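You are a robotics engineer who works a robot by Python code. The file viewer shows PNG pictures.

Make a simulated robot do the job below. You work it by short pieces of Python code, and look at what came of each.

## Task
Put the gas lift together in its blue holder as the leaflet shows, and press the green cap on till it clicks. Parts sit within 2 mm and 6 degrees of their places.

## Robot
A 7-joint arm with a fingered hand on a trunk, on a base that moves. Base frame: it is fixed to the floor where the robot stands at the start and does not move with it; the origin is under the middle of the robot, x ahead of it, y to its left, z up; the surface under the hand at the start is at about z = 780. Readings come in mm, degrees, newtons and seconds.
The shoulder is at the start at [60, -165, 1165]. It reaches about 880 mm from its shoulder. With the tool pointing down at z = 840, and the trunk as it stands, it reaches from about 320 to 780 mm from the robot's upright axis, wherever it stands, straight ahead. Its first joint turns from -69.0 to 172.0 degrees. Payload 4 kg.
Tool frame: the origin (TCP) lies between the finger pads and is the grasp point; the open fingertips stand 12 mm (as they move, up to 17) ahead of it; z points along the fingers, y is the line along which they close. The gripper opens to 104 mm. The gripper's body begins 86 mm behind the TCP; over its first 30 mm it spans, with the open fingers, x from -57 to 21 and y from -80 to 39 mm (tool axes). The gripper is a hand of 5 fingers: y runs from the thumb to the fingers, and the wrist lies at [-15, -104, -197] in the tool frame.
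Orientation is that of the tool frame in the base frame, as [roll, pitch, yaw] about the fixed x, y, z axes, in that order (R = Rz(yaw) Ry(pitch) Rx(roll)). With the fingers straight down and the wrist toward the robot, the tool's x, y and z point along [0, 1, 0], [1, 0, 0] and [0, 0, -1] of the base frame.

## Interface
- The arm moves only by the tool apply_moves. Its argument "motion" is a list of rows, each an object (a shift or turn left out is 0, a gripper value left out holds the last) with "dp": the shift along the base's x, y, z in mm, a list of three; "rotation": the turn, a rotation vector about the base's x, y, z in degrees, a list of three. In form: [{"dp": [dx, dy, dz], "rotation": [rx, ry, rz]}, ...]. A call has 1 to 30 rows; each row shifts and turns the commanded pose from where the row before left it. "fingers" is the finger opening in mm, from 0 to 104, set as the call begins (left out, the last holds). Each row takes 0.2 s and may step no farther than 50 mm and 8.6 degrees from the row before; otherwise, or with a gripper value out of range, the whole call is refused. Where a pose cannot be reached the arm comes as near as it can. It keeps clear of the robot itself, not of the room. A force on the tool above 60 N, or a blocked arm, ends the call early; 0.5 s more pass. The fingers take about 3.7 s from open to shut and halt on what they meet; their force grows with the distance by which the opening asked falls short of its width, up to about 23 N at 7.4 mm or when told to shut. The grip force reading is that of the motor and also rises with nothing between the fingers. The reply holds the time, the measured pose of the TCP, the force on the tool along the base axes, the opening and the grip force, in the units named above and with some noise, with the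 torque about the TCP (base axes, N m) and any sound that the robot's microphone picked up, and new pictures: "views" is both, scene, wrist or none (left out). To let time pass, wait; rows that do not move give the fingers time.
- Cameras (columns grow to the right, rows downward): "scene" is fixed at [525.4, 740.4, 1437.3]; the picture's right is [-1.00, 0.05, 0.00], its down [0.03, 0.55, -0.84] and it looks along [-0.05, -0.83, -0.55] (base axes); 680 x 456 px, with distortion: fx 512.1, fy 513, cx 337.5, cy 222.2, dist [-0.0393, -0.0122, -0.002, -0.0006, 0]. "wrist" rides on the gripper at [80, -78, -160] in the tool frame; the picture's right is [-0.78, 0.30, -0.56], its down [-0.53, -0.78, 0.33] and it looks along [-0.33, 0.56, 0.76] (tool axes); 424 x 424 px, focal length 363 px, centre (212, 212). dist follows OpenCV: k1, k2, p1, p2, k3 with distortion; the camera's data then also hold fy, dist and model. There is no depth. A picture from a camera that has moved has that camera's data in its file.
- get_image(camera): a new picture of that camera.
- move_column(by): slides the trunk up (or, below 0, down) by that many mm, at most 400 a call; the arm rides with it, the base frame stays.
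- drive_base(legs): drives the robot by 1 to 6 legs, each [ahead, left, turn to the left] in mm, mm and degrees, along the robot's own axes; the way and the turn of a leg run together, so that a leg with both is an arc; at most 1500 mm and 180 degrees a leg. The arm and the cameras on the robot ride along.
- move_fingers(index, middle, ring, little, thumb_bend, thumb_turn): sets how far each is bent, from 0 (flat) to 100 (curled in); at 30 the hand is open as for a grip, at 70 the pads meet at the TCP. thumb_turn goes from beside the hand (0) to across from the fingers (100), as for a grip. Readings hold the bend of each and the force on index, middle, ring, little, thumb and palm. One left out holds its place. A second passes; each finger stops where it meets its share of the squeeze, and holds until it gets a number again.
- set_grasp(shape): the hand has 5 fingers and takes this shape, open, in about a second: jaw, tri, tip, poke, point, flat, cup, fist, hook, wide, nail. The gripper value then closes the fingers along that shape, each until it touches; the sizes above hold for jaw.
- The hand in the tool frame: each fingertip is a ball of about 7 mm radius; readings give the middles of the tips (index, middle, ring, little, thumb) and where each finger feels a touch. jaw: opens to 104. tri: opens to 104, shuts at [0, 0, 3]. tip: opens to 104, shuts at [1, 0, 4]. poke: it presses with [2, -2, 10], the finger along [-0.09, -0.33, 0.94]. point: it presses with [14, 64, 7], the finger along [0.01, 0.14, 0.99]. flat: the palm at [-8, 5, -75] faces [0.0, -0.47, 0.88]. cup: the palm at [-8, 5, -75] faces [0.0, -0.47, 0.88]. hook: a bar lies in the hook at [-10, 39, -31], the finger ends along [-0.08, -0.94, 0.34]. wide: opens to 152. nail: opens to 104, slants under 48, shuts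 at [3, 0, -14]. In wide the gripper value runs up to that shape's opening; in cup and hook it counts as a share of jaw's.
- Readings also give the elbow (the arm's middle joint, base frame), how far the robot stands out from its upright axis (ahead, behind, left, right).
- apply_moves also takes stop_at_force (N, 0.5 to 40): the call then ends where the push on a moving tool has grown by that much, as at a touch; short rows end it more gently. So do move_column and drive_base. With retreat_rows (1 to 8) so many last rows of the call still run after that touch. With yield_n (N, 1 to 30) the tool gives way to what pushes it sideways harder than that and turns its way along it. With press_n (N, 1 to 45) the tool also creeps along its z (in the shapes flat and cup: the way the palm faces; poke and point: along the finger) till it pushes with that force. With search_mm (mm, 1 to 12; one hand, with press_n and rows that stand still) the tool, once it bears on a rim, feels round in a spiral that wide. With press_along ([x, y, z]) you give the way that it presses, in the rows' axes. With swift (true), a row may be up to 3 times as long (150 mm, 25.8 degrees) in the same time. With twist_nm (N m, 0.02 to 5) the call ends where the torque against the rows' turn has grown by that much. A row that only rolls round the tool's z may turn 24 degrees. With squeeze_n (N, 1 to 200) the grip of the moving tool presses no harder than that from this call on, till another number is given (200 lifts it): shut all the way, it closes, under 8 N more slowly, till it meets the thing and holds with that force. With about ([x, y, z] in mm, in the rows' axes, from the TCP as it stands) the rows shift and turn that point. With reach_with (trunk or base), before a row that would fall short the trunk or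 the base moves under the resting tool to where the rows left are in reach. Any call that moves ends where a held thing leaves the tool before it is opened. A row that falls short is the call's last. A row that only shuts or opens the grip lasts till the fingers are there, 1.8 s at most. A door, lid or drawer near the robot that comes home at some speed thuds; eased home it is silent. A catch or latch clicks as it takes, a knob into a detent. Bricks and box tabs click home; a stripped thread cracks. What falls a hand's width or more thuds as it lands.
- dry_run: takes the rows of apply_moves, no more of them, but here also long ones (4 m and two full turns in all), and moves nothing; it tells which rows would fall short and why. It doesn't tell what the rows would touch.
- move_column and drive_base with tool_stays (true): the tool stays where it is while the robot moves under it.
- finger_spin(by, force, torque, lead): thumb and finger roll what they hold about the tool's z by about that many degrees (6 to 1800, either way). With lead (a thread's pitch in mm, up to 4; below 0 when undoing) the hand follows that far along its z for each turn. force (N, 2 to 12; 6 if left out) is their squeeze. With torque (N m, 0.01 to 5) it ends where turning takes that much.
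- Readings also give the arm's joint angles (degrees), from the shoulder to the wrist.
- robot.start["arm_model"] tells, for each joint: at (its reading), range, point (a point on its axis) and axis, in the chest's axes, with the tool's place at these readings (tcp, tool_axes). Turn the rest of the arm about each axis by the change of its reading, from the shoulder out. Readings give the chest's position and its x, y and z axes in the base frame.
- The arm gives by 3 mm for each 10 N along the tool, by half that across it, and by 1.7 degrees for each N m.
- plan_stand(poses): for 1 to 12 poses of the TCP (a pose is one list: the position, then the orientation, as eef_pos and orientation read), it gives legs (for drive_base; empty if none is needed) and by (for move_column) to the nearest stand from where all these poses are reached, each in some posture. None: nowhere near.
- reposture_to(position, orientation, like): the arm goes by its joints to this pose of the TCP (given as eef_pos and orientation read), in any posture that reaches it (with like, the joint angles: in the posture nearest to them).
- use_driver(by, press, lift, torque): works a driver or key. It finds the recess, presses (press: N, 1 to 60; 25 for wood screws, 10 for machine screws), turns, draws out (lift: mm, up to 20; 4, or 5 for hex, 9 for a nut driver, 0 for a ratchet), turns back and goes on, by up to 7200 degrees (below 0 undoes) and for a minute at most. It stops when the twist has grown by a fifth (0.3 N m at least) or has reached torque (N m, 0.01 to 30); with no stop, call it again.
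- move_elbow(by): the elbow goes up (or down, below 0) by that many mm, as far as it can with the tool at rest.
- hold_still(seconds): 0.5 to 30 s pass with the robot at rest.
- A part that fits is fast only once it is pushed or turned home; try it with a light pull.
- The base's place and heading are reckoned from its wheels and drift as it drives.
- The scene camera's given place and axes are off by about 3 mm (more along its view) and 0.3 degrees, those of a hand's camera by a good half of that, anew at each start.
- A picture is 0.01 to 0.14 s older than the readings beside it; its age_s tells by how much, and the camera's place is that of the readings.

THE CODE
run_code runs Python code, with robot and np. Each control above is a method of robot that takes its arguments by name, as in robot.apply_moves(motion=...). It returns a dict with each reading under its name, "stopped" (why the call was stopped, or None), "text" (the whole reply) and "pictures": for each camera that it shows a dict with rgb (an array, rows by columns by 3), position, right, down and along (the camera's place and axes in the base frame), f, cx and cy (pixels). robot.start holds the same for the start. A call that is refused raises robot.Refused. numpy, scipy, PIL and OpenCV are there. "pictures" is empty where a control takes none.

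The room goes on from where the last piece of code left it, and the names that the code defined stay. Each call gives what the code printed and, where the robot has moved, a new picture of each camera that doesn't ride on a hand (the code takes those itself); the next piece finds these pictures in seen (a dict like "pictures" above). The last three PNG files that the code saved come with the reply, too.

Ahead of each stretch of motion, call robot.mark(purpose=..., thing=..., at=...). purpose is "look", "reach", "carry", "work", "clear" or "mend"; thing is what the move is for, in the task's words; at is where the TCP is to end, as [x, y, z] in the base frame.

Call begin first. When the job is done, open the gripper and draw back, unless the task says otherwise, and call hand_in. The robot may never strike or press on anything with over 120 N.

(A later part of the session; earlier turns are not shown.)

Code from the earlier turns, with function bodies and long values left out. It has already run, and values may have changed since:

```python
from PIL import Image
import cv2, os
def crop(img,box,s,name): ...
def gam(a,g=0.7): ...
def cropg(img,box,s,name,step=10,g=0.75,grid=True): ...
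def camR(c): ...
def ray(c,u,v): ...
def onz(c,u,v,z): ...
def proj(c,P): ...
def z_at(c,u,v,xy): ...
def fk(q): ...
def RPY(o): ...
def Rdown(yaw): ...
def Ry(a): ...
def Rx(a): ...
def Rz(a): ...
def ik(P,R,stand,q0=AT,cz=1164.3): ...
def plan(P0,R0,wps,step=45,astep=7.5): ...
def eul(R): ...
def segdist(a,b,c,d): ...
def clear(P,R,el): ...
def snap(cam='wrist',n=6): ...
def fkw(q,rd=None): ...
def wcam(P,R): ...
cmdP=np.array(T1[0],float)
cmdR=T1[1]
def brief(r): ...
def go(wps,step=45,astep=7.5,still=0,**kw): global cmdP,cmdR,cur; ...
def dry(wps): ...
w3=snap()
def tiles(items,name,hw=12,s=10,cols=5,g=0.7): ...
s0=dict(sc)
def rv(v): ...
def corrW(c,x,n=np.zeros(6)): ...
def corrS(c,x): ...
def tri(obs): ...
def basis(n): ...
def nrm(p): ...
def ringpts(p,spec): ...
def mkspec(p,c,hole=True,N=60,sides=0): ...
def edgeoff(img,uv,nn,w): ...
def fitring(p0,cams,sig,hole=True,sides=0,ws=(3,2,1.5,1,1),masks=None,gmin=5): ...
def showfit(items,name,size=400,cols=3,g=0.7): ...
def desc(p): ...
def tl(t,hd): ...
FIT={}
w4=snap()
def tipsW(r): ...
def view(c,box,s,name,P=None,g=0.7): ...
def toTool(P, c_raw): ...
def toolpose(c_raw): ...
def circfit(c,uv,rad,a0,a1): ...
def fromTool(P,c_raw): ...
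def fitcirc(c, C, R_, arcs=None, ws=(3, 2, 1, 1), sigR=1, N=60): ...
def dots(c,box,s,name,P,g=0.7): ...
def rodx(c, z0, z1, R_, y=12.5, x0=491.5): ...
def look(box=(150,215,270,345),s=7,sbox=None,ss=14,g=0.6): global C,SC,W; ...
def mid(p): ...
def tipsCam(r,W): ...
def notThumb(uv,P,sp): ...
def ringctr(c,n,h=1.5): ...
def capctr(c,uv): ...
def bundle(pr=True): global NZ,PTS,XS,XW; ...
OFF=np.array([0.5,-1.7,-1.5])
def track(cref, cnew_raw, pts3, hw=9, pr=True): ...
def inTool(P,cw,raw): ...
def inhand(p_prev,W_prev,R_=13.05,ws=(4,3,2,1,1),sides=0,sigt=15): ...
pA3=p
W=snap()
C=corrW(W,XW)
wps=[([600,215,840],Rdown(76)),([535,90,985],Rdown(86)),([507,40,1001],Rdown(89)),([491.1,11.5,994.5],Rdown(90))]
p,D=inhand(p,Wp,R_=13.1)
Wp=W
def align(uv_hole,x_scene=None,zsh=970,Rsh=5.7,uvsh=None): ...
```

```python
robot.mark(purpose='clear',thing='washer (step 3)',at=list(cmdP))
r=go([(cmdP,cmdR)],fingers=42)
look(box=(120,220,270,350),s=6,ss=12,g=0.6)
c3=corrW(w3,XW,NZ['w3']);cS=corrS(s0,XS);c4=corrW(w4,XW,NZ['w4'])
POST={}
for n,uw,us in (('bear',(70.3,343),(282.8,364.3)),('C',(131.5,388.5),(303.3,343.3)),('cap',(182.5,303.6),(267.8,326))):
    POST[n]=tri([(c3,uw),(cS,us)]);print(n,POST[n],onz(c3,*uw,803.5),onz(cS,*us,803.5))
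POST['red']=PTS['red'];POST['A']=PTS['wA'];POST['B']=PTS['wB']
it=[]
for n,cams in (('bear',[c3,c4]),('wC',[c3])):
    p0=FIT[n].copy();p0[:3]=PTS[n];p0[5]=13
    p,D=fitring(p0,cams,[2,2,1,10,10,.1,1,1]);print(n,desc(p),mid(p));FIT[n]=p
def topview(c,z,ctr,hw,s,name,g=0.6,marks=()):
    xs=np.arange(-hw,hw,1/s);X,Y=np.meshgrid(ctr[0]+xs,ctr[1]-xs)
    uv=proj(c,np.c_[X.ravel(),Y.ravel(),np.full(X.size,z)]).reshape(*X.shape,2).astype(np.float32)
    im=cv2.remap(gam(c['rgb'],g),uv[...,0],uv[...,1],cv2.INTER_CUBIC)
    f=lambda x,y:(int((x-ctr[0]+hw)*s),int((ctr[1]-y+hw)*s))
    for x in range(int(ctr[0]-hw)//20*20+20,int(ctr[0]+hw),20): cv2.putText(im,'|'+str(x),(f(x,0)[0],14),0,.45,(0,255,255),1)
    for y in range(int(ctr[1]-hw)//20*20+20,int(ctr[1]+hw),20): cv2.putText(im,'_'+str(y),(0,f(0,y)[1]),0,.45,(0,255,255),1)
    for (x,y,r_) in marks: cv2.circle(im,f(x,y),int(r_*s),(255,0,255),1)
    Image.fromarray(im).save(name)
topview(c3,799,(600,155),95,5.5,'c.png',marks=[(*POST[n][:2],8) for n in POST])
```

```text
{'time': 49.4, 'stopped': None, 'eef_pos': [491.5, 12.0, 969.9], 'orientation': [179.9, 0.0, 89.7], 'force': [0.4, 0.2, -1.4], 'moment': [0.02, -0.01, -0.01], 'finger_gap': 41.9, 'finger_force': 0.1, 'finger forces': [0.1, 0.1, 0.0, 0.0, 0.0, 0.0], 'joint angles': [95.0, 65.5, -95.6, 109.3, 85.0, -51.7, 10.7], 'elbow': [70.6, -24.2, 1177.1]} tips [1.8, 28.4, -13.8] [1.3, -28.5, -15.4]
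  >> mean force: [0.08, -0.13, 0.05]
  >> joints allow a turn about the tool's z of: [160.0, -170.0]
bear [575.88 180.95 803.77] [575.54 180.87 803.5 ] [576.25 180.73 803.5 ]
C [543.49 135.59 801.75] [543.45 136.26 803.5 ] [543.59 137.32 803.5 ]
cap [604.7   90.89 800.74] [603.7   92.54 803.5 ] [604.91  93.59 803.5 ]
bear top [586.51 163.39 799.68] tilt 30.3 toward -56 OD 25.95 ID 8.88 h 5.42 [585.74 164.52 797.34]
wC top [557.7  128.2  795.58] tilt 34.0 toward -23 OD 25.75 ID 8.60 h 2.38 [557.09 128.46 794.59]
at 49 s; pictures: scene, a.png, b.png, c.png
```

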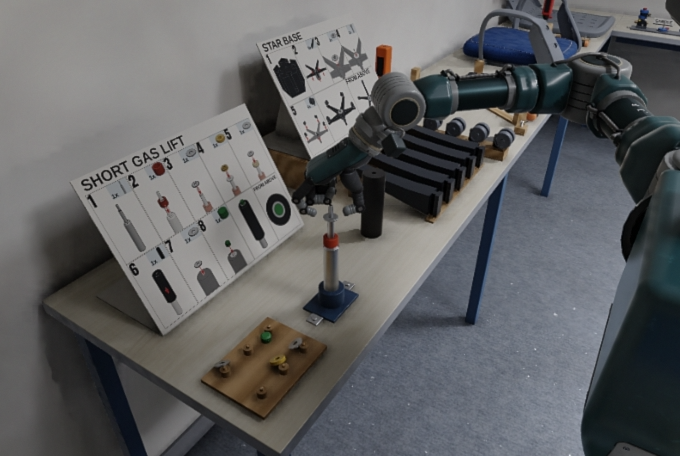

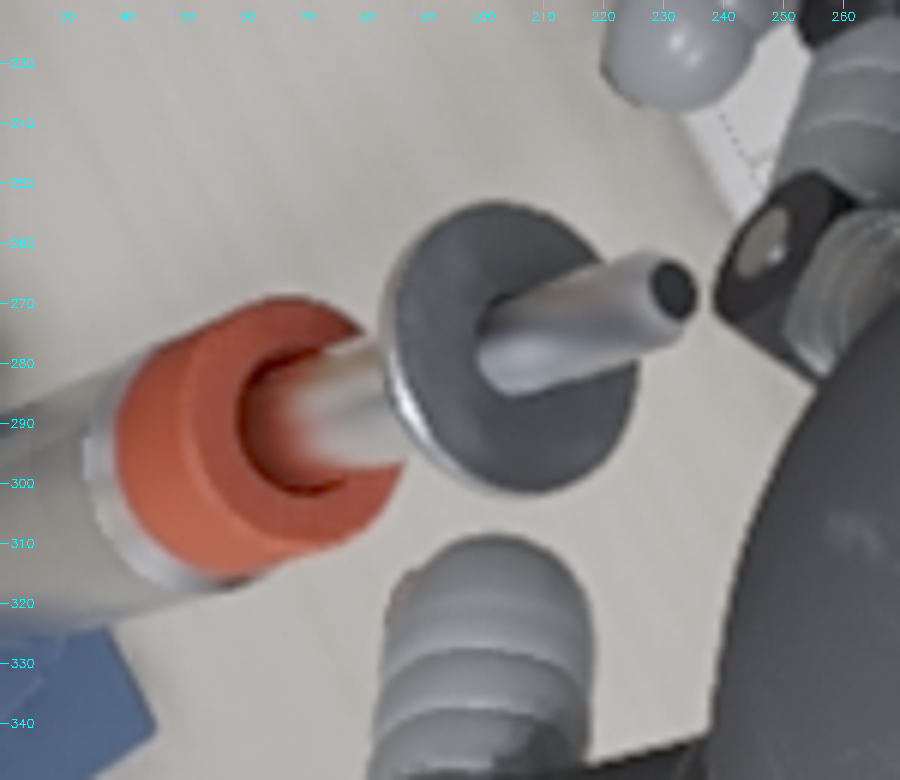

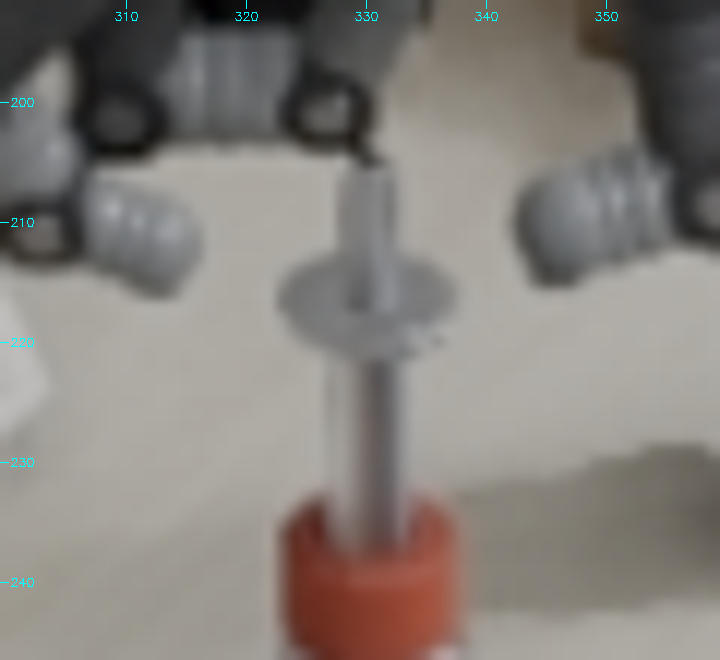

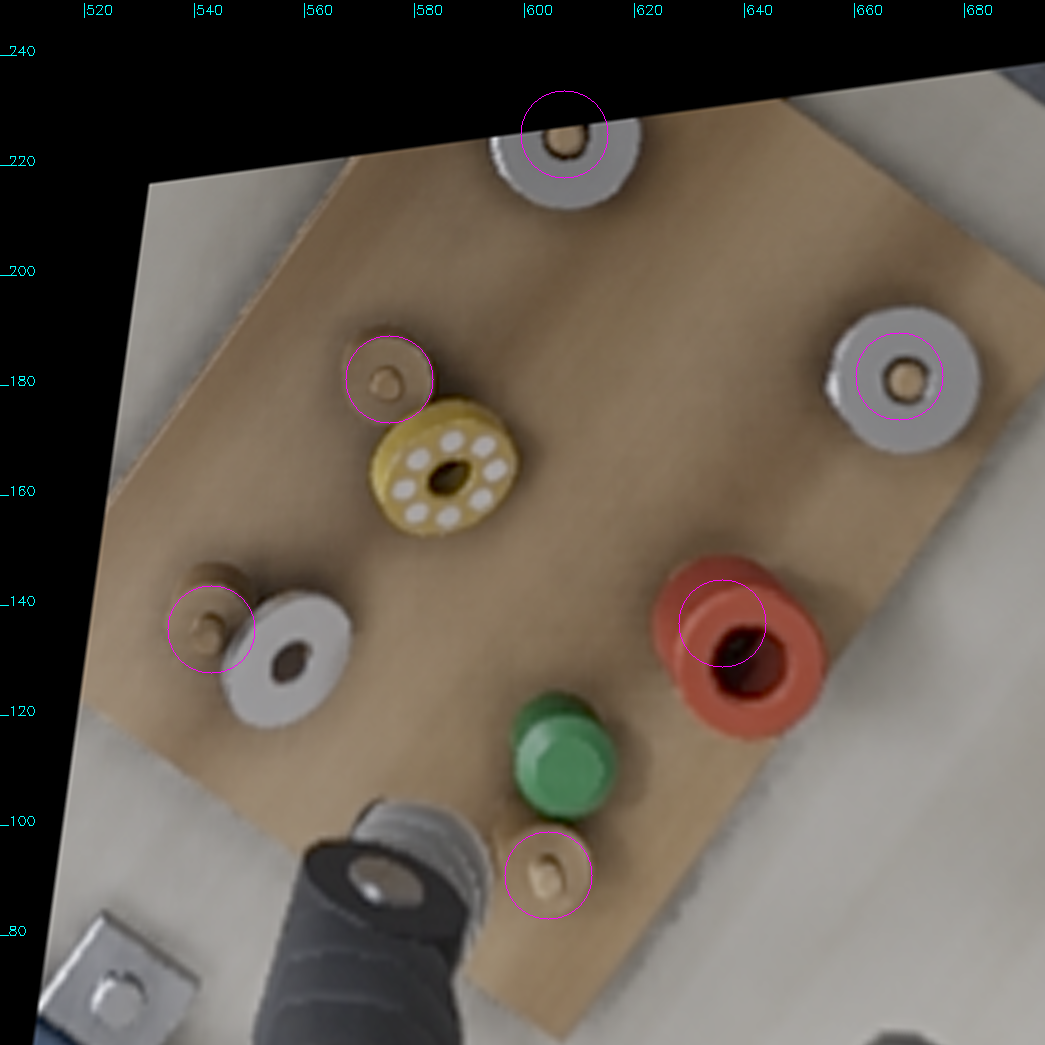

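```python
robot.mark(purpose='reach',thing='yellow bearing',at=[589.5,163.8,785])
wps=[([491.5,13,1002],Rdown(90)),([515,62,1002],Rdown(92)),([565,140,930],Rdown(97)),([589,163.8,825],Rdown(100)),([589,163.8,802],Rdown(100)),([589,163.8,785],Rdown(100))]
dry(wps)
r=go(wps,step=38)
look(box=(130,190,300,370),s=6,ss=12,g=0.5)
print(toolpose(W)[0])
p,D=fitring(FIT['bear'],[C],[5,5,1,3,3,.001,1,.3],ws=(5,4,3,2,1,1),masks=[lambda uv,P,sp:uv[:,1]<300]);print(desc(p),toTool(mid(p),W)+OFF)
```

```text
every row is in reach
fingertips at the last pose, as now bent (base frame): [[617.0, 172.0, 799.0], [587.0, 155.0, 833.0], [588.0, 139.0, 843.0], [589.0, 127.0, 849.0], [561.0, 161.0, 801.0]]
{'time': 52.2, 'stopped': None, 'eef_pos': [587.7, 166.1, 787.3], 'orientation': [179.8, -0.1, 100.1], 'force': [0.5, -1.3, 4.0], 'moment': [0.02, -0.15, -0.03], 'finger_gap': 41.6, 'finger_force': 0.0, 'finger forces': [4.3, 0.0, 0.1, 0.1, 0.0, 0.0], 'joint angles': [75.5, 38.3, -102.5, 100.9, 53.5, -37.8, 33.1], 'elbow': [217.6, -1.3, 1090.7]} tips [2.4, 26.7, -14.7] [1.3, -28.5, -15.4]
  >> touch: [[3.9, 30.5, -8.1], -, -, -, -]
  >> joints allow a turn about the tool's z of: [160.0, -10.0]
[589.1  166.34 786.69]
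top [587.5 164.2 799.7] tilt 30.7 toward -56 OD 25.95 ID 8.88 h 5.42 [ -0.06  -4.15 -12.2 ]
at 52 s; pictures: scene, a.png, b.png
```

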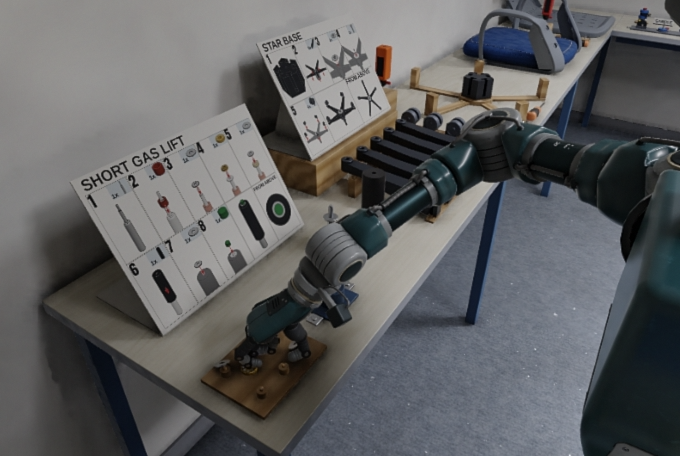

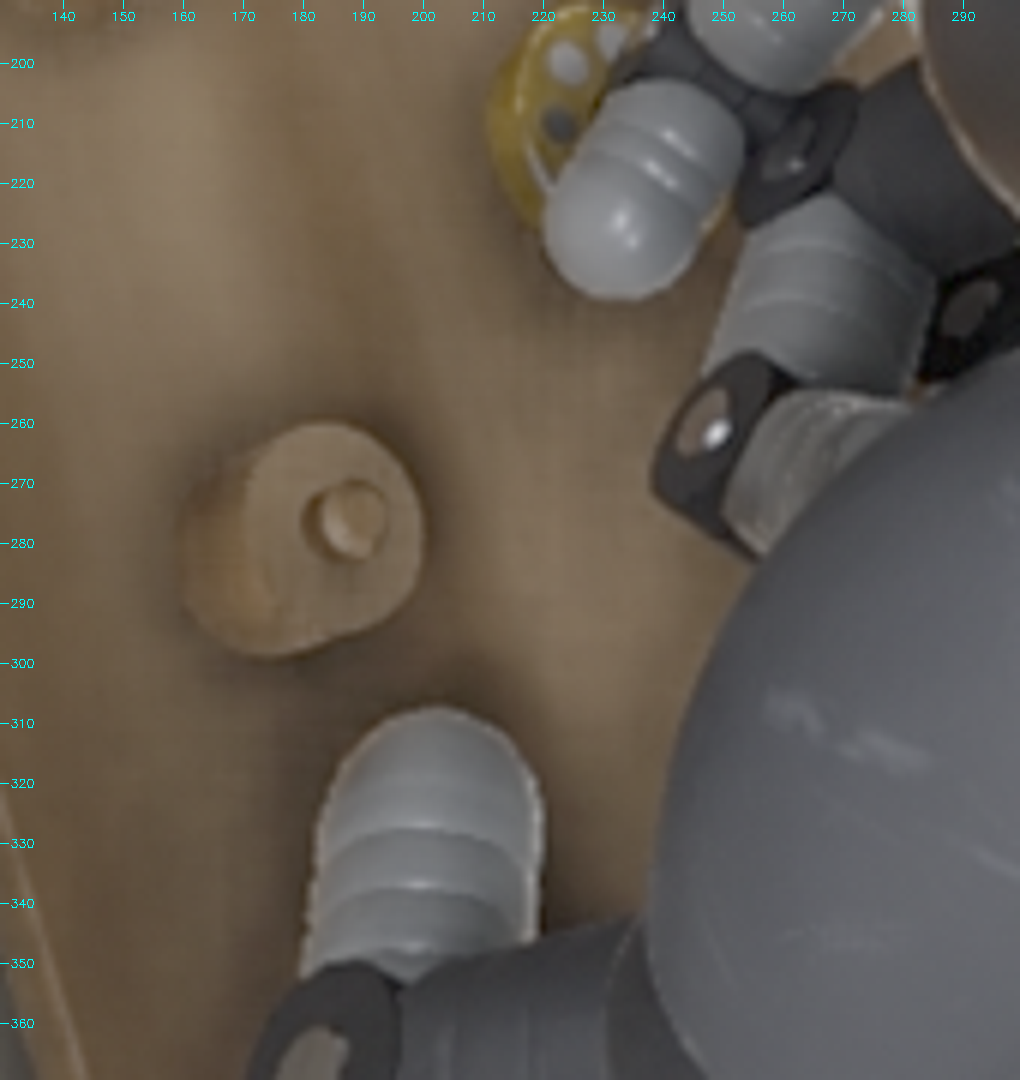

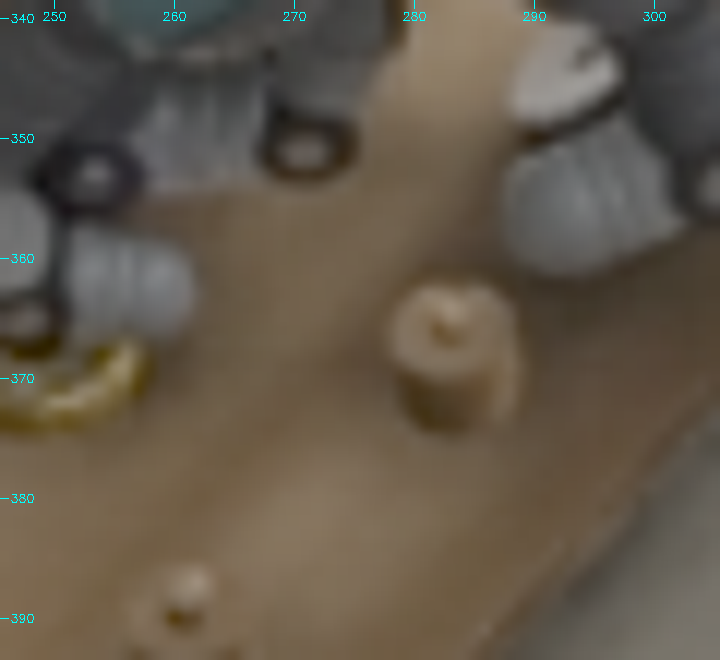

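```python
P0=onz(C,237,208,793.3)
p,D=fitring([*P0,0,0,13,4.4,5.5],[C],[10,10,.01,.01,.01,.001,1,.01],hole=False,ws=(5,4,3,2,1,1),masks=[lambda uv,P,sp:(uv[:,0]<220)|((uv[:,1]<195)&(uv[:,0]<236))]);print(desc(p))
Rg=Rdown(50);T=np.array([p[0],p[1],0])-Rg@np.array([1.6,-0.4,0]);T[2]=797
robot.mark(purpose='mend',thing='yellow bearing',at=list(T))
r=go([([589,164,806],Rdown(100)),([T[0],T[1],808],Rg),(T,Rg)],step=8)
look(box=(130,190,300,370),s=6,ss=12,g=0.5)
p,D=fitring(p,[C],[5,5,.01,.01,.01,1,1,1],ws=(5,4,3,2,1,1),masks=[lambda uv,P,sp:uv[:,1]<306]);print(desc(p),toTool(p[:3],W)+OFF,toolpose(W)[0]);Wp=W
```

```text
top [636.74 172.5  793.3 ] tilt 0.0 toward -123 OD 26.00 ID 8.80 h 5.50
{'time': 55.0, 'stopped': None, 'eef_pos': [637.1, 170.9, 798.8], 'orientation': [180.0, 0.3, 49.9], 'force': [-0.9, 1.6, -0.1], 'moment': [0.01, 0.0, 0.02], 'finger_gap': 42.4, 'finger_force': 0.0, 'finger forces': [0.0, 0.0, 0.0, 0.0, 0.0, 0.1], 'joint angles': [70.1, 22.8, -93.7, 95.6, 32.6, -76.6, 87.1], 'elbow': [292.8, 44.8, 1053.0]} tips [1.2, 28.0, -14.4] [1.3, -28.5, -15.4]
  >> joints allow a turn about the tool's z of: [130.0, -60.0]
top [637.37 173.41 793.3 ] tilt 0.0 toward -116 OD 19.99 ID 8.85 h 5.01 [ 1.24 -3.1   3.62] [637.99 171.97 798.42]
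at 55 s; pictures: scene, a.png, b.png
```

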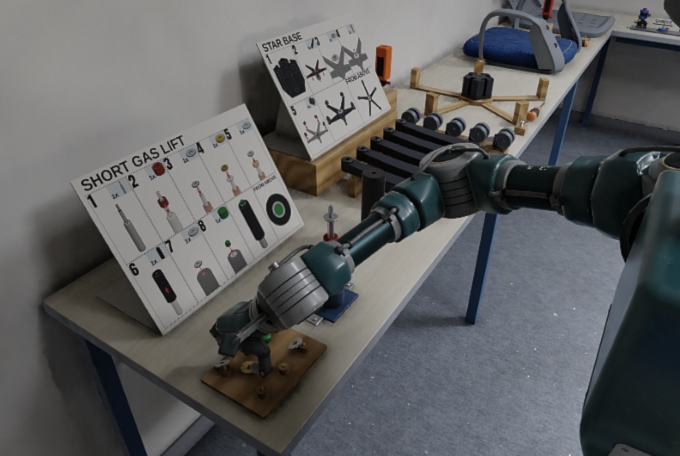

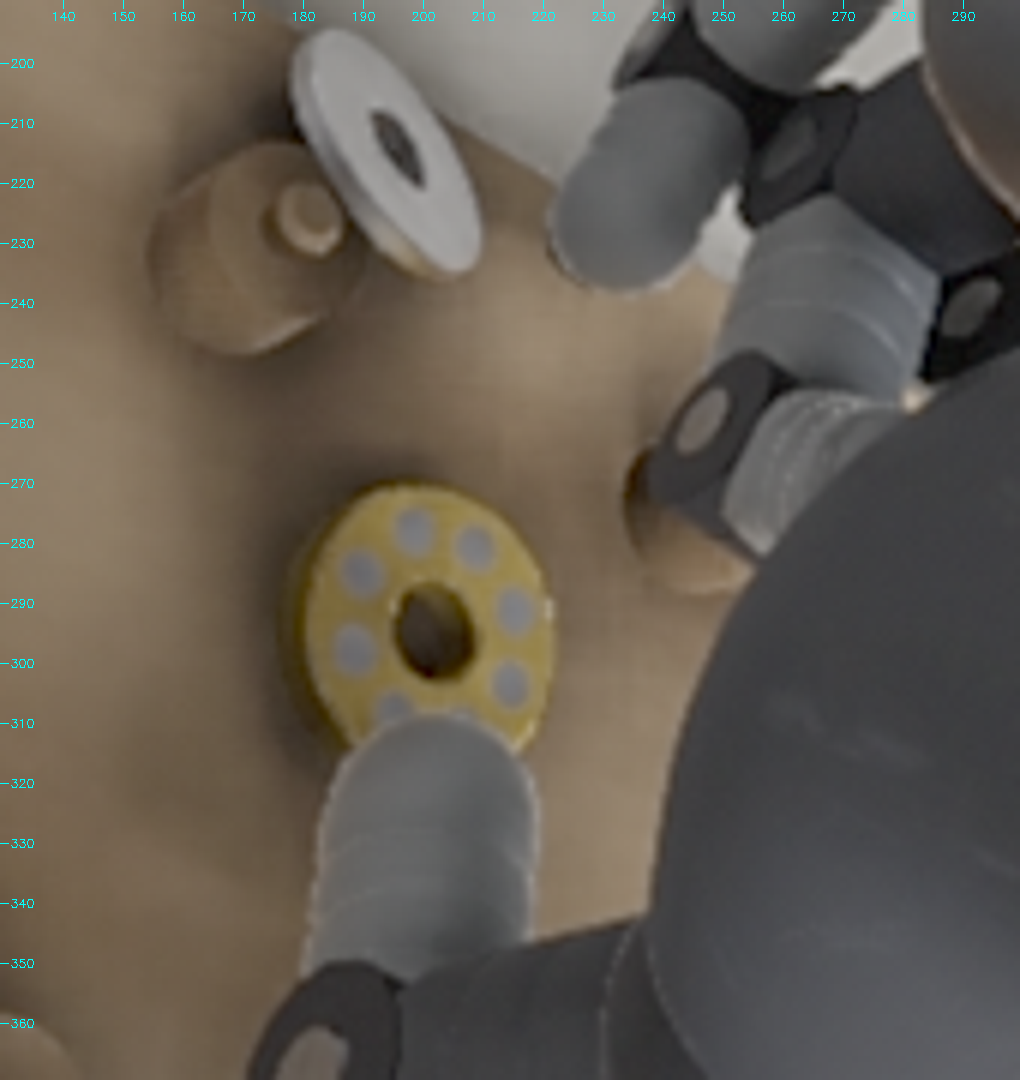

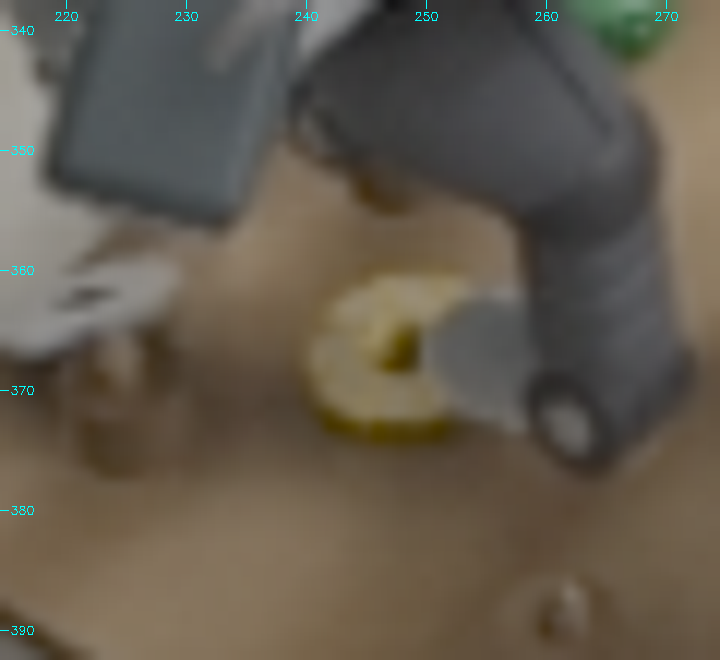

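```python
p,D=fitring([*onz(C,201.7,294.7,793.3),0,0,13,4.4,5.5],[C],[5,5,.01,.01,.01,.2,1,.5],ws=(2,1.5,1,1),masks=[lambda uv,P,sp:uv[:,1]<306]);e=toTool(p[:3],W)+OFF;print(desc(p),e)
pa,Da=fitring(pA3,[C],[5,5,.5,20,20,.001,1,.3],ws=(4,3,2,1,1));print('A',desc(pa));pA4=pa
Rg=Rdown(43);T=cmdP+cmdR@np.array([e[0],e[1],0])-Rg@np.array([1.6,-0.6,0]);T[2]=783
robot.mark(purpose='reach',thing='yellow bearing',at=list(T))
r=go([([T[0],T[1],794],Rg),(T,Rg)],step=4,fingers=38)
look(box=(150,190,300,370),s=6,ss=12,g=0.5)
p,D=fitring(p,[C],[5,5,.01,.01,.01,.05,1,.5],ws=(4,3,2,1,1),masks=[lambda uv,P,sp:uv[:,1]<300]);e=toTool(p[:3],W)+OFF;print(desc(p),e,toolpose(W)[0]);Wp=W
dots(C,(150,190,300,370),6,'a.png',ringpts(p,D[0][1])[0],g=0.5)
```

```text
top [630.68 172.9  793.3 ] tilt 0.0 toward 75 OD 26.04 ID 8.94 h 5.55 [-3.46 -7.89  3.65]
A top [672.5  171.14 797.91] tilt 52.6 toward -69 OD 26.00 ID 7.87 h 1.85
{'time': 56.4, 'stopped': None, 'eef_pos': [627.3, 172.0, 784.2], 'orientation': [-179.8, 0.1, 43.3], 'force': [0.4, 1.4, 0.2], 'moment': [0.0, 0.02, 0.01], 'finger_gap': 38.5, 'finger_force': 0.0, 'finger forces': [0.0, 0.0, 0.1, 0.0, 0.0, 0.0], 'joint angles': [67.7, 22.1, -93.3, 95.6, 30.6, -81.1, 93.1], 'elbow': [291.4, 52.6, 1042.5]} tips [2.8, 26.9, -14.0] [0.5, -26.2, -14.8]
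  >> joints allow a turn about the tool's z of: [120.0, -70.0]
top [630.57 172.14 793.3 ] tilt 0.0 toward 178 OD 26.02 ID 8.96 h 5.65 [ 3.25  0.57 -9.62] [626.98 171.91 785.19]
at 56 s; pictures: scene, b.png, a.png
```

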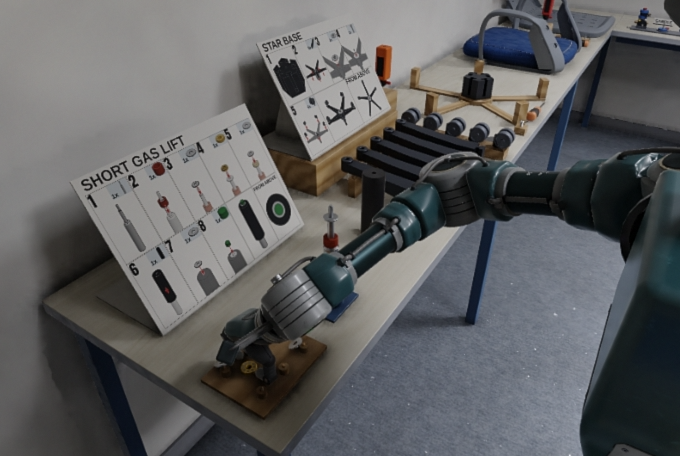

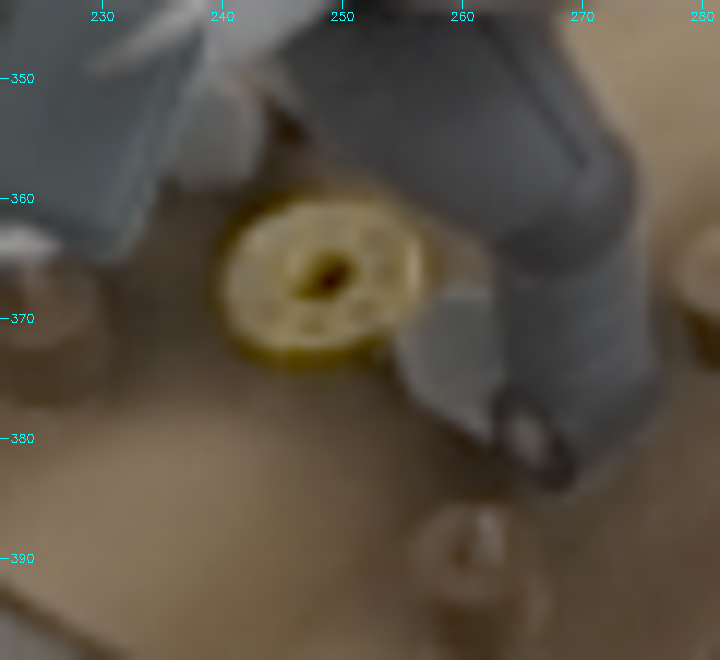

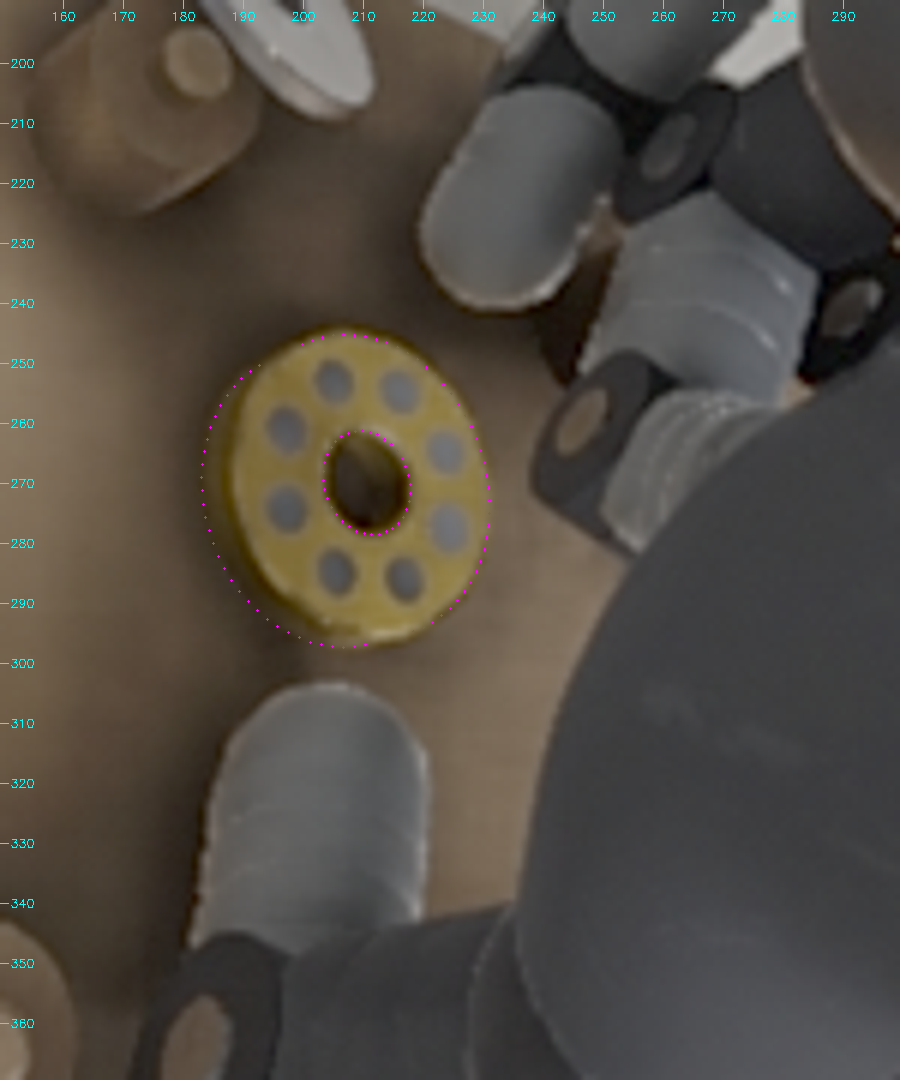

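```python
d=cmdR@np.array([1.4,0.6,1.3])
robot.mark(purpose='reach',thing='yellow bearing',at=list(cmdP+d))
r=go([(cmdP+d,cmdR)],fingers=32)
W=snap();C=corrW(W,XW)
p,D=fitring(p,[C],[5,5,.01,.01,.01,.05,1,.5],ws=(4,3,2,1,1),masks=[lambda uv,P,sp:uv[:,1]<292]);e=toTool(p[:3],W)+OFF;print(e,proj(C,p[:3]));Wp=W
if abs(e[0]-1.8)<1.6 and -13<e[2]<-9.5:
    r=go([(cmdP,cmdR)],fingers=0,squeeze_n=5)
    robot.mark(purpose='carry',thing='yellow bearing',at=list(cmdP+[0,0,9]))
    r=go([(cmdP+[0,0,9],cmdR)],step=1.8)
look(box=(160,210,270,350),s=7,ss=12,g=0.5)
p,D=inhand(p,Wp,R_=13);Wp=W
```

```text
{'time': 57.1, 'stopped': None, 'eef_pos': [628.8, 173.4, 783.1], 'orientation': [-179.8, 0.1, 43.3], 'force': [0.0, 0.4, 1.0], 'moment': [0.0, -0.03, 0.02], 'finger_gap': 36.3, 'finger_force': 2.3, 'finger forces': [0.0, 0.0, 0.0, 0.0, 0.0, 0.1], 'joint angles': [67.6, 21.7, -93.3, 95.0, 30.5, -80.8, 93.0], 'elbow': [292.4, 53.1, 1042.3]} tips [2.3, 25.3, -14.8] [0.6, -24.8, -14.7]
  >> joints allow a turn about the tool's z of: [120.0, -70.0]
[  1.45  -1.26 -12.43] [[215.5  273.56]]
{'time': 58.4, 'stopped': None, 'eef_pos': [630.0, 174.4, 784.6], 'orientation': [-179.9, 0.1, 43.3], 'force': [-0.9, -0.3, 2.0], 'moment': [0.01, 0.04, 0.04], 'finger_gap': 21.2, 'finger_force': 2.9, 'finger forces': [4.6, 0.1, 0.0, 0.0, 4.8, 0.0], 'joint angles': [67.7, 21.7, -93.2, 95.0, 30.5, -80.9, 93.0], 'elbow': [292.4, 53.1, 1042.3]} tips [2.7, 16.9, -14.6] [1.8, -18.2, -15.3]
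  >> mean force: [0.01, 0.07, 0.74]
  >> touch: [[0.6, 11.8, -9.6], -, -, -, [1.7, -14.6, -7.7]]
  >> joints allow a turn about the tool's z of: [120.0, -70.0]
{'time': 59.7, 'stopped': None, 'eef_pos': [629.6, 174.1, 792.5], 'orientation': [-179.9, 0.1, 43.3], 'force': [0.0, -0.4, -0.3], 'moment': [0.0, -0.04, 0.0], 'finger_gap': 20.0, 'finger_force': 3.5, 'finger forces': [3.2, 0.1, 0.1, 0.0, 3.0, 0.0], 'joint angles': [68.2, 21.7, -92.6, 95.9, 31.2, -81.9, 92.8], 'elbow': [293.5, 51.7, 1041.3]} tips [3.5, 17.3, -13.4] [3.7, -19.9, -15.2]
  >> touch: [[0.9, 12.5, -7.9], -, -, -, [0.9, -13.8, -8.2]]
  >> joints allow a turn about the tool's z of: [120.0, -70.0]
top [631.94 175.54 801.18] tilt 1.6 toward -52 OD 26.00 ID 8.87 h 0.37 | mid in tool [  1.48  -2.03 -10.93] n [-0.    0.02 -1.  ] px [213.56 275.39]
at 60 s; pictures: scene, a.png, b.png
```

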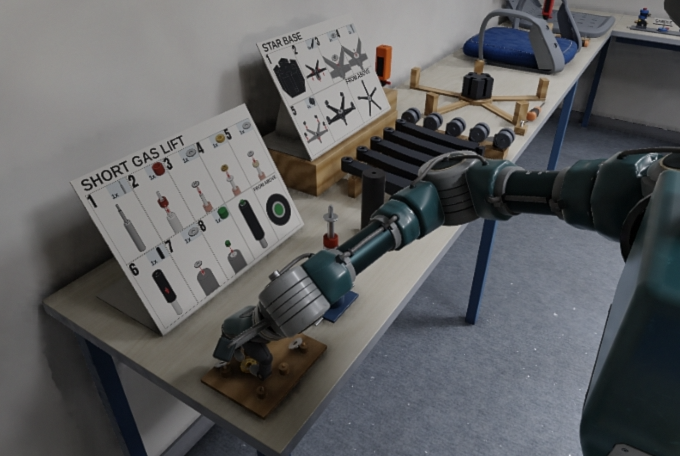

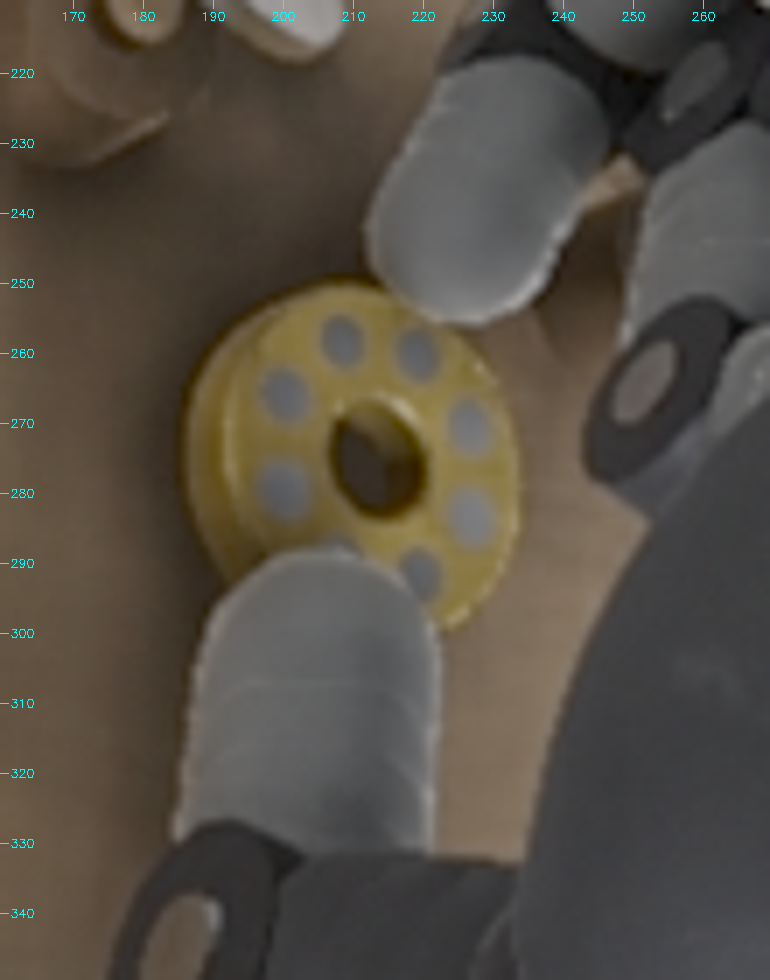

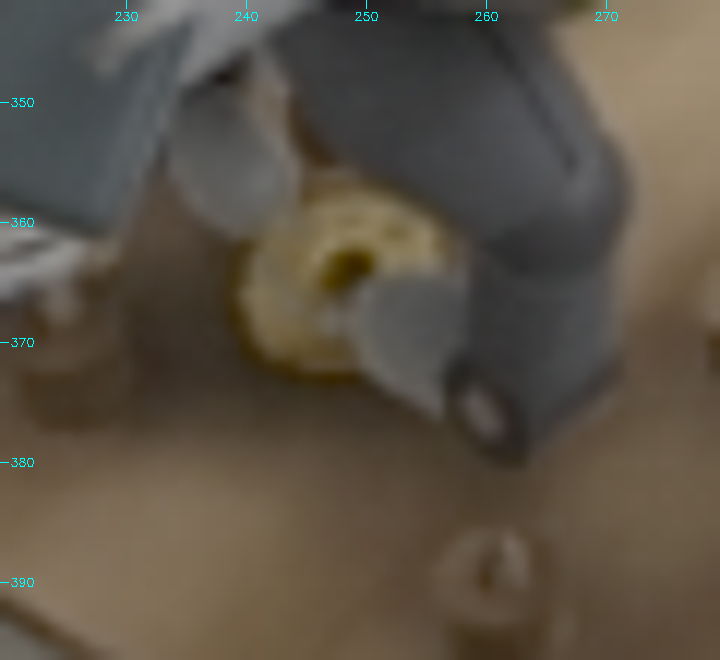

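```python
robot.mark(purpose='carry',thing='yellow bearing',at=[491.4,11.8,997.5])
wps=[([624,168,825],Rdown(48)),([535,80,988],Rdown(82)),([507,38,1004],Rdown(88)),([491.4,11.8,997.5],Rdown(90))]
r=go(wps,step=38)
look(box=(120,220,270,350),s=7,ss=14,g=0.6)
p[7]=5.6;p,D=inhand(p,Wp,R_=13,ws=(2,1.5,1,1));Wp=W
def align2(uv_hole,z=929,R_=13,arcs=[(100,150),(-150,-100),(-90,90)]):
    # rod axis from the red buffer's outline
    pr,Dr=fitring([493,13,z,0,0,13,6.6,16.3],[C],[5,5,.01,.01,.01,.1,.3,.3],sides=4,ws=(4,3,2,1,1),masks=[lambda uv,P,sp:uv[:,0]<proj(C,[493,13,z])[0,0]+8])
    o=C['position'];r_=ray(C,*uv_hole);h=r_[:2]/np.linalg.norm(r_[:2]);l=np.array([-h[1],h[0]])
    print('red',pr[:3],'lateral (rod - part)',(pr[:2]-o[:2])@l,l)
align2(proj(C,p[:3])[0])
A=fitcirc(C,[492.5,13,972],13,[(-110,110)],sigR=.1);print(A[:2]);print(fromTool(np.array([1,-1.4,-9])-OFF,W))
```

```text
{'time': 62.2, 'stopped': None, 'eef_pos': [491.7, 13.0, 997.4], 'orientation': [180.0, -0.2, 89.9], 'force': [-0.2, -0.4, 0.2], 'moment': [-0.05, -0.01, 0.02], 'finger_gap': 19.9, 'finger_force': 3.0, 'finger forces': [2.9, 0.0, 0.1, 0.0, 3.0, 0.1], 'joint angles': [87.8, 65.1, -81.2, 109.0, 85.5, -60.2, 9.5], 'elbow': [67.4, -25.1, 1157.9]} tips [3.5, 17.3, -13.4] [3.7, -19.9, -15.2]
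  >> touch: [[1.3, 12.3, -7.7], -, -, -, [1.4, -13.8, -7.2]]
  >> joints allow a turn about the tool's z of: [180.0, -170.0]
top [ 493.07   12.88 1004.27] tilt 1.3 toward 94 OD 26.00 ID 8.92 h 5.21 | mid in tool [ 0.1  -0.4  -5.25] n [ 0.02 -0.   -1.  ] px [212.92 275.11]
red [494.06  13.06 929.  ] lateral (rod - part) 0.8343377015857116 [0.71 0.7 ]
(array([493.69,  12.87, 972.  ]), np.float64(12.996665303434403))
[ 492.07   13.72 1005.42]
at 62 s; pictures: scene, a.png, b.png
```

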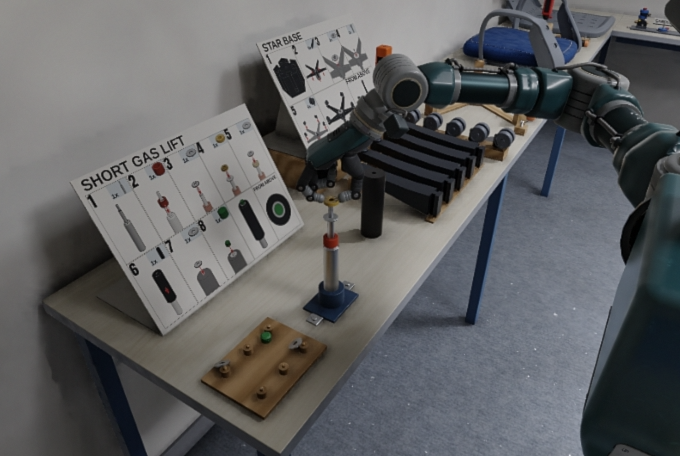

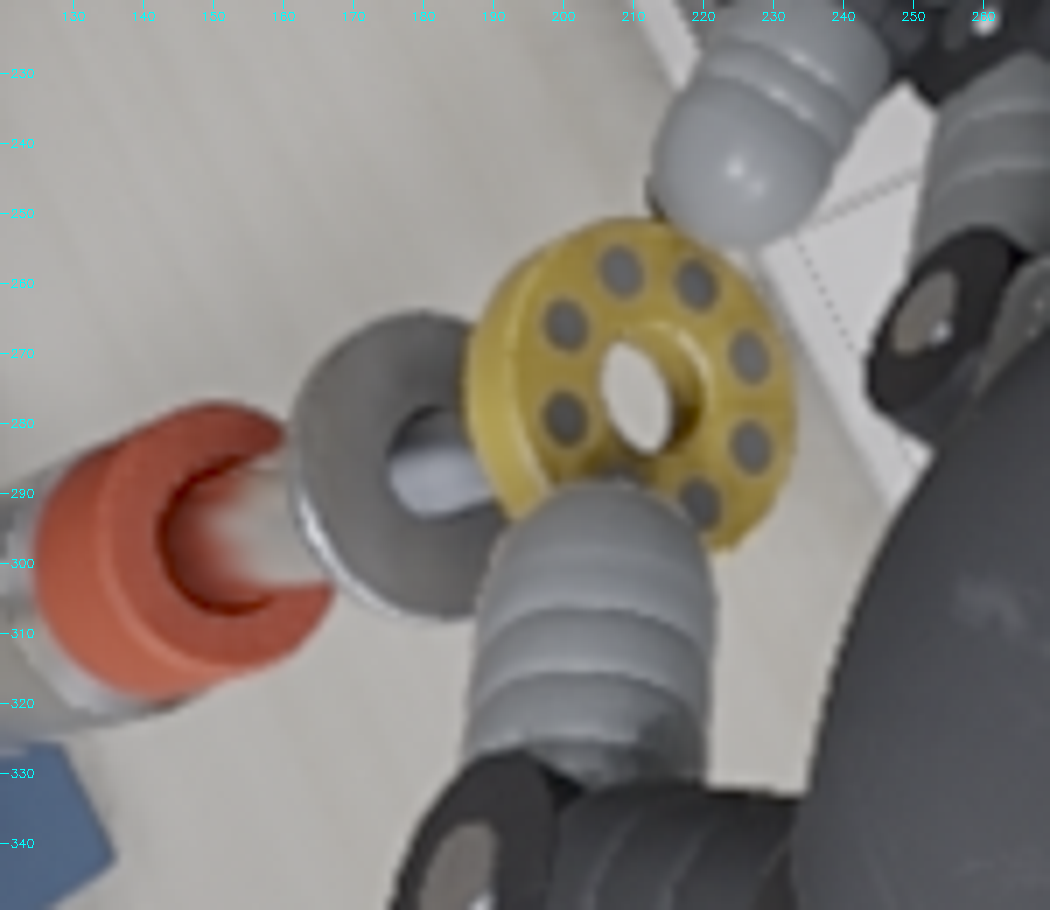

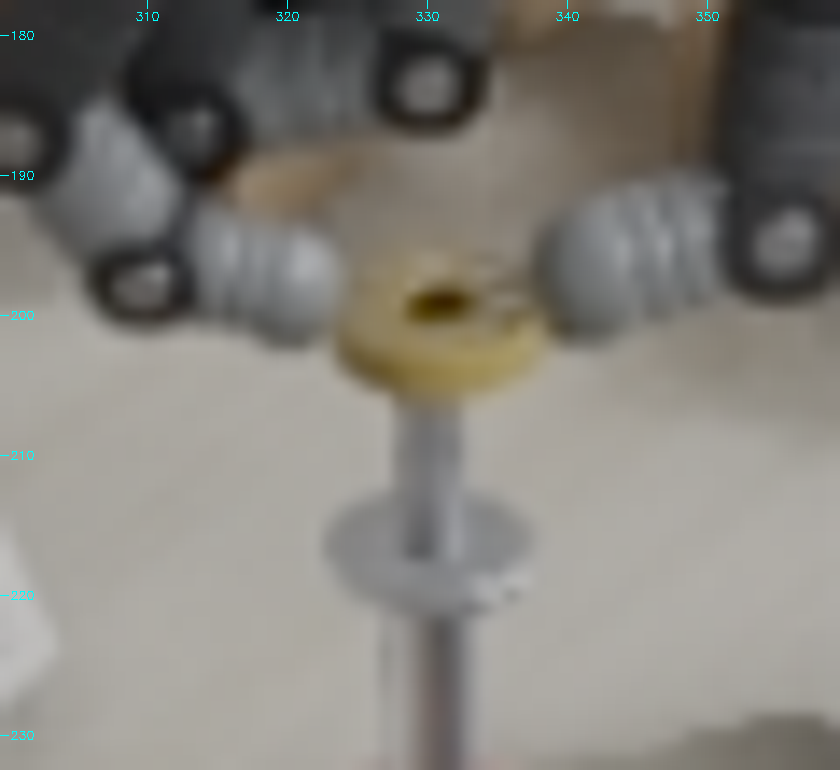

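```python
robot.mark(purpose='carry',thing='yellow bearing',at=[492.5,11.3,971])
r=go([([492.6,11.3,996],cmdR),([492.5,11.3,971],cmdR)],step=3.5,stop_at_force=3)
look(box=(120,220,270,350),s=6,ss=12,g=0.6)
```

```text
{'time': 64.4, 'stopped': None, 'eef_pos': [492.5, 11.6, 971.3], 'orientation': [-179.9, 0.3, 90.0], 'force': [0.1, 0.7, 0.1], 'moment': [0.01, -0.02, 0.02], 'finger_gap': 19.9, 'finger_force': 3.0, 'finger forces': [3.1, 0.0, 0.0, 0.0, 3.2, 0.1], 'joint angles': [85.3, 65.0, -83.1, 109.1, 82.6, -56.7, 9.9], 'elbow': [69.4, -22.6, 1155.8]} tips [3.5, 17.3, -13.4] [3.7, -19.9, -15.2]
  >> touch: [[0.5, 11.8, -7.8], -, -, -, [0.7, -13.1, -7.3]]
  >> joints allow a turn about the tool's z of: [160.0, -170.0]
at 64 s; pictures: scene, a.png, b.png
```

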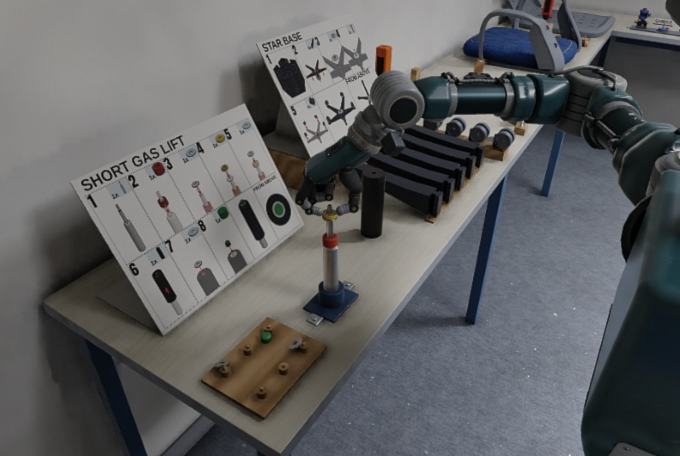

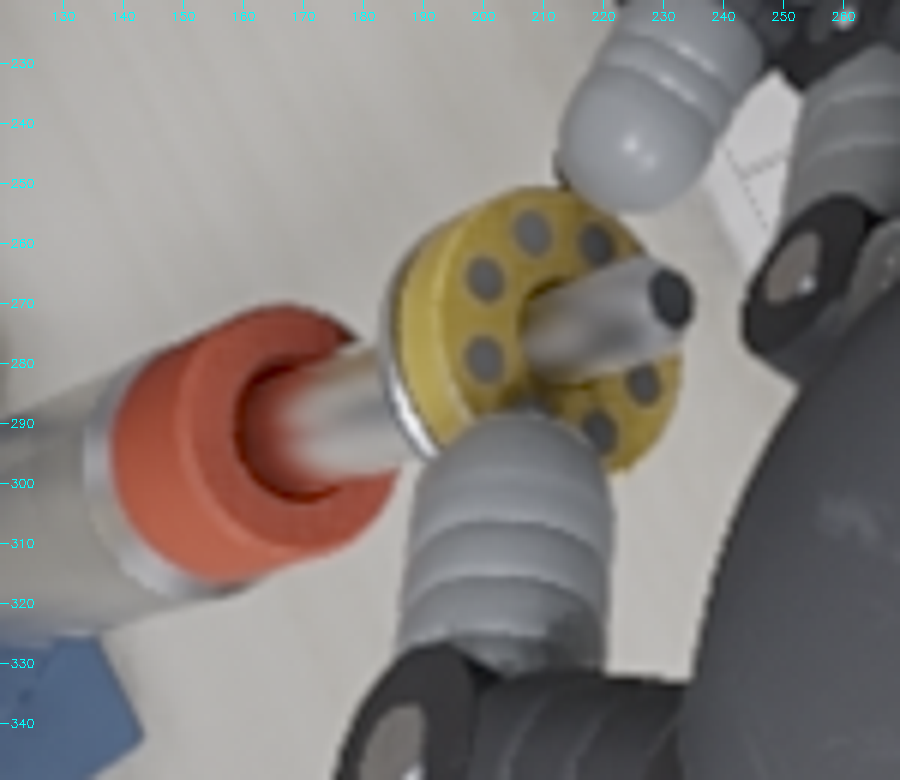

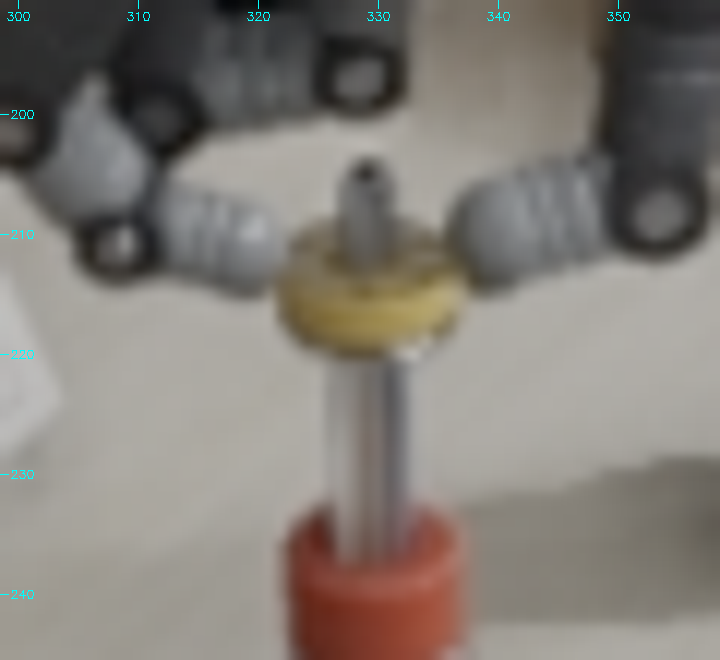

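```python
robot.mark(purpose='clear',thing='yellow bearing',at=list(cmdP))
r=go([(cmdP,cmdR)],fingers=38)
W=snap();view(corrW(W,XW),(120,220,270,350),5,'c.png',g=0.6)
Rp=Rdown(54)@Rx(10);IDX=np.array([1,57.8,2.])
Bt=pA3[:3]+4.7*nrm(pA3);T=Bt+np.array([0,0,15])-Rp@IDX;print(Bt,T)
robot.mark(purpose='reach',thing='washer (step 5)',at=list(T))
wps=[([492,12.5,1012],Rdown(90)),([520,65,1020],Rdown(82)),([570,140,945],Rdown(68)@Rx(5)),(T+[0,0,25],Rp),(T+[0,0,8],Rp),(T,Rp)]
dry(wps)
r=go(wps,step=38,fingers=104)
look(box=(150,140,300,290),s=6,sbox=(195,335,255,390),ss=12,g=0.5)
print(tipsW(r),tipsCam(r,W))
pa,Da=fitring(pA3,[C],[5,5,.3,3,3,.001,.3,.3],ws=(4,3,2,1,1));print('A',desc(pa))
dots(C,(150,140,300,290),6,'a.png',np.vstack([ringpts(pa,Da[0][1])[0],tipsCam(r,W)]),g=0.5)
```

```text
{'time': 65.9, 'stopped': None, 'eef_pos': [492.6, 11.7, 971.4], 'orientation': [-179.9, 0.3, 90.0], 'force': [-0.8, 0.6, 0.0], 'moment': [-0.03, -0.02, -0.01], 'finger_gap': 36.9, 'finger_force': 0.0, 'finger forces': [0.1, 0.0, 0.1, 0.0, 0.0, 0.1], 'joint angles': [85.3, 65.0, -83.1, 109.1, 82.6, -56.7, 9.9], 'elbow': [69.4, -22.6, 1155.8]} tips [1.3, 25.1, -12.5] [2.3, -27.2, -14.9]
  >> mean force: [-0.04, -0.21, 0.02]
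  >> joints allow a turn about the tool's z of: [160.0, -170.0]
[674.48 166.95 801.18] [628.13 199.39 828.19]
every row is in reach
fingertips at the last pose, as now bent (base frame): [[652.0, 185.0, 838.0], [628.0, 191.0, 877.0], [618.0, 178.0, 887.0], [610.0, 170.0, 892.0], [611.0, 216.0, 849.0]]
{'time': 69.1, 'stopped': None, 'eef_pos': [629.7, 201.9, 831.8], 'orientation': [-169.9, 0.3, 54.0], 'force': [-0.3, 0.0, 0.6], 'moment': [-0.02, -0.01, -0.01], 'finger_gap': 96.7, 'finger_force': 0.1, 'finger forces': [0.0, 0.0, 0.1, 0.0, 0.0, 0.1], 'joint angles': [77.2, 21.1, -94.2, 95.2, 50.3, -77.0, 80.5], 'elbow': [309.6, 46.3, 1091.2]} tips [0.1, 57.9, 2.6] [0.2, -60.0, 0.4]
  >> joints allow a turn about the tool's z of: [120.0, -150.0]
[[675.47 168.69 819.09]
 [582.   236.87 841.93]] [[678.22 166.41 816.22]
 [584.62 234.43 838.98]]
A top [671.66 168.16 797.81] tilt 45.3 toward -65 OD 26.00 ID 18.61 h -1.10
at 70 s; pictures: scene, c.png, b.png, a.png
```

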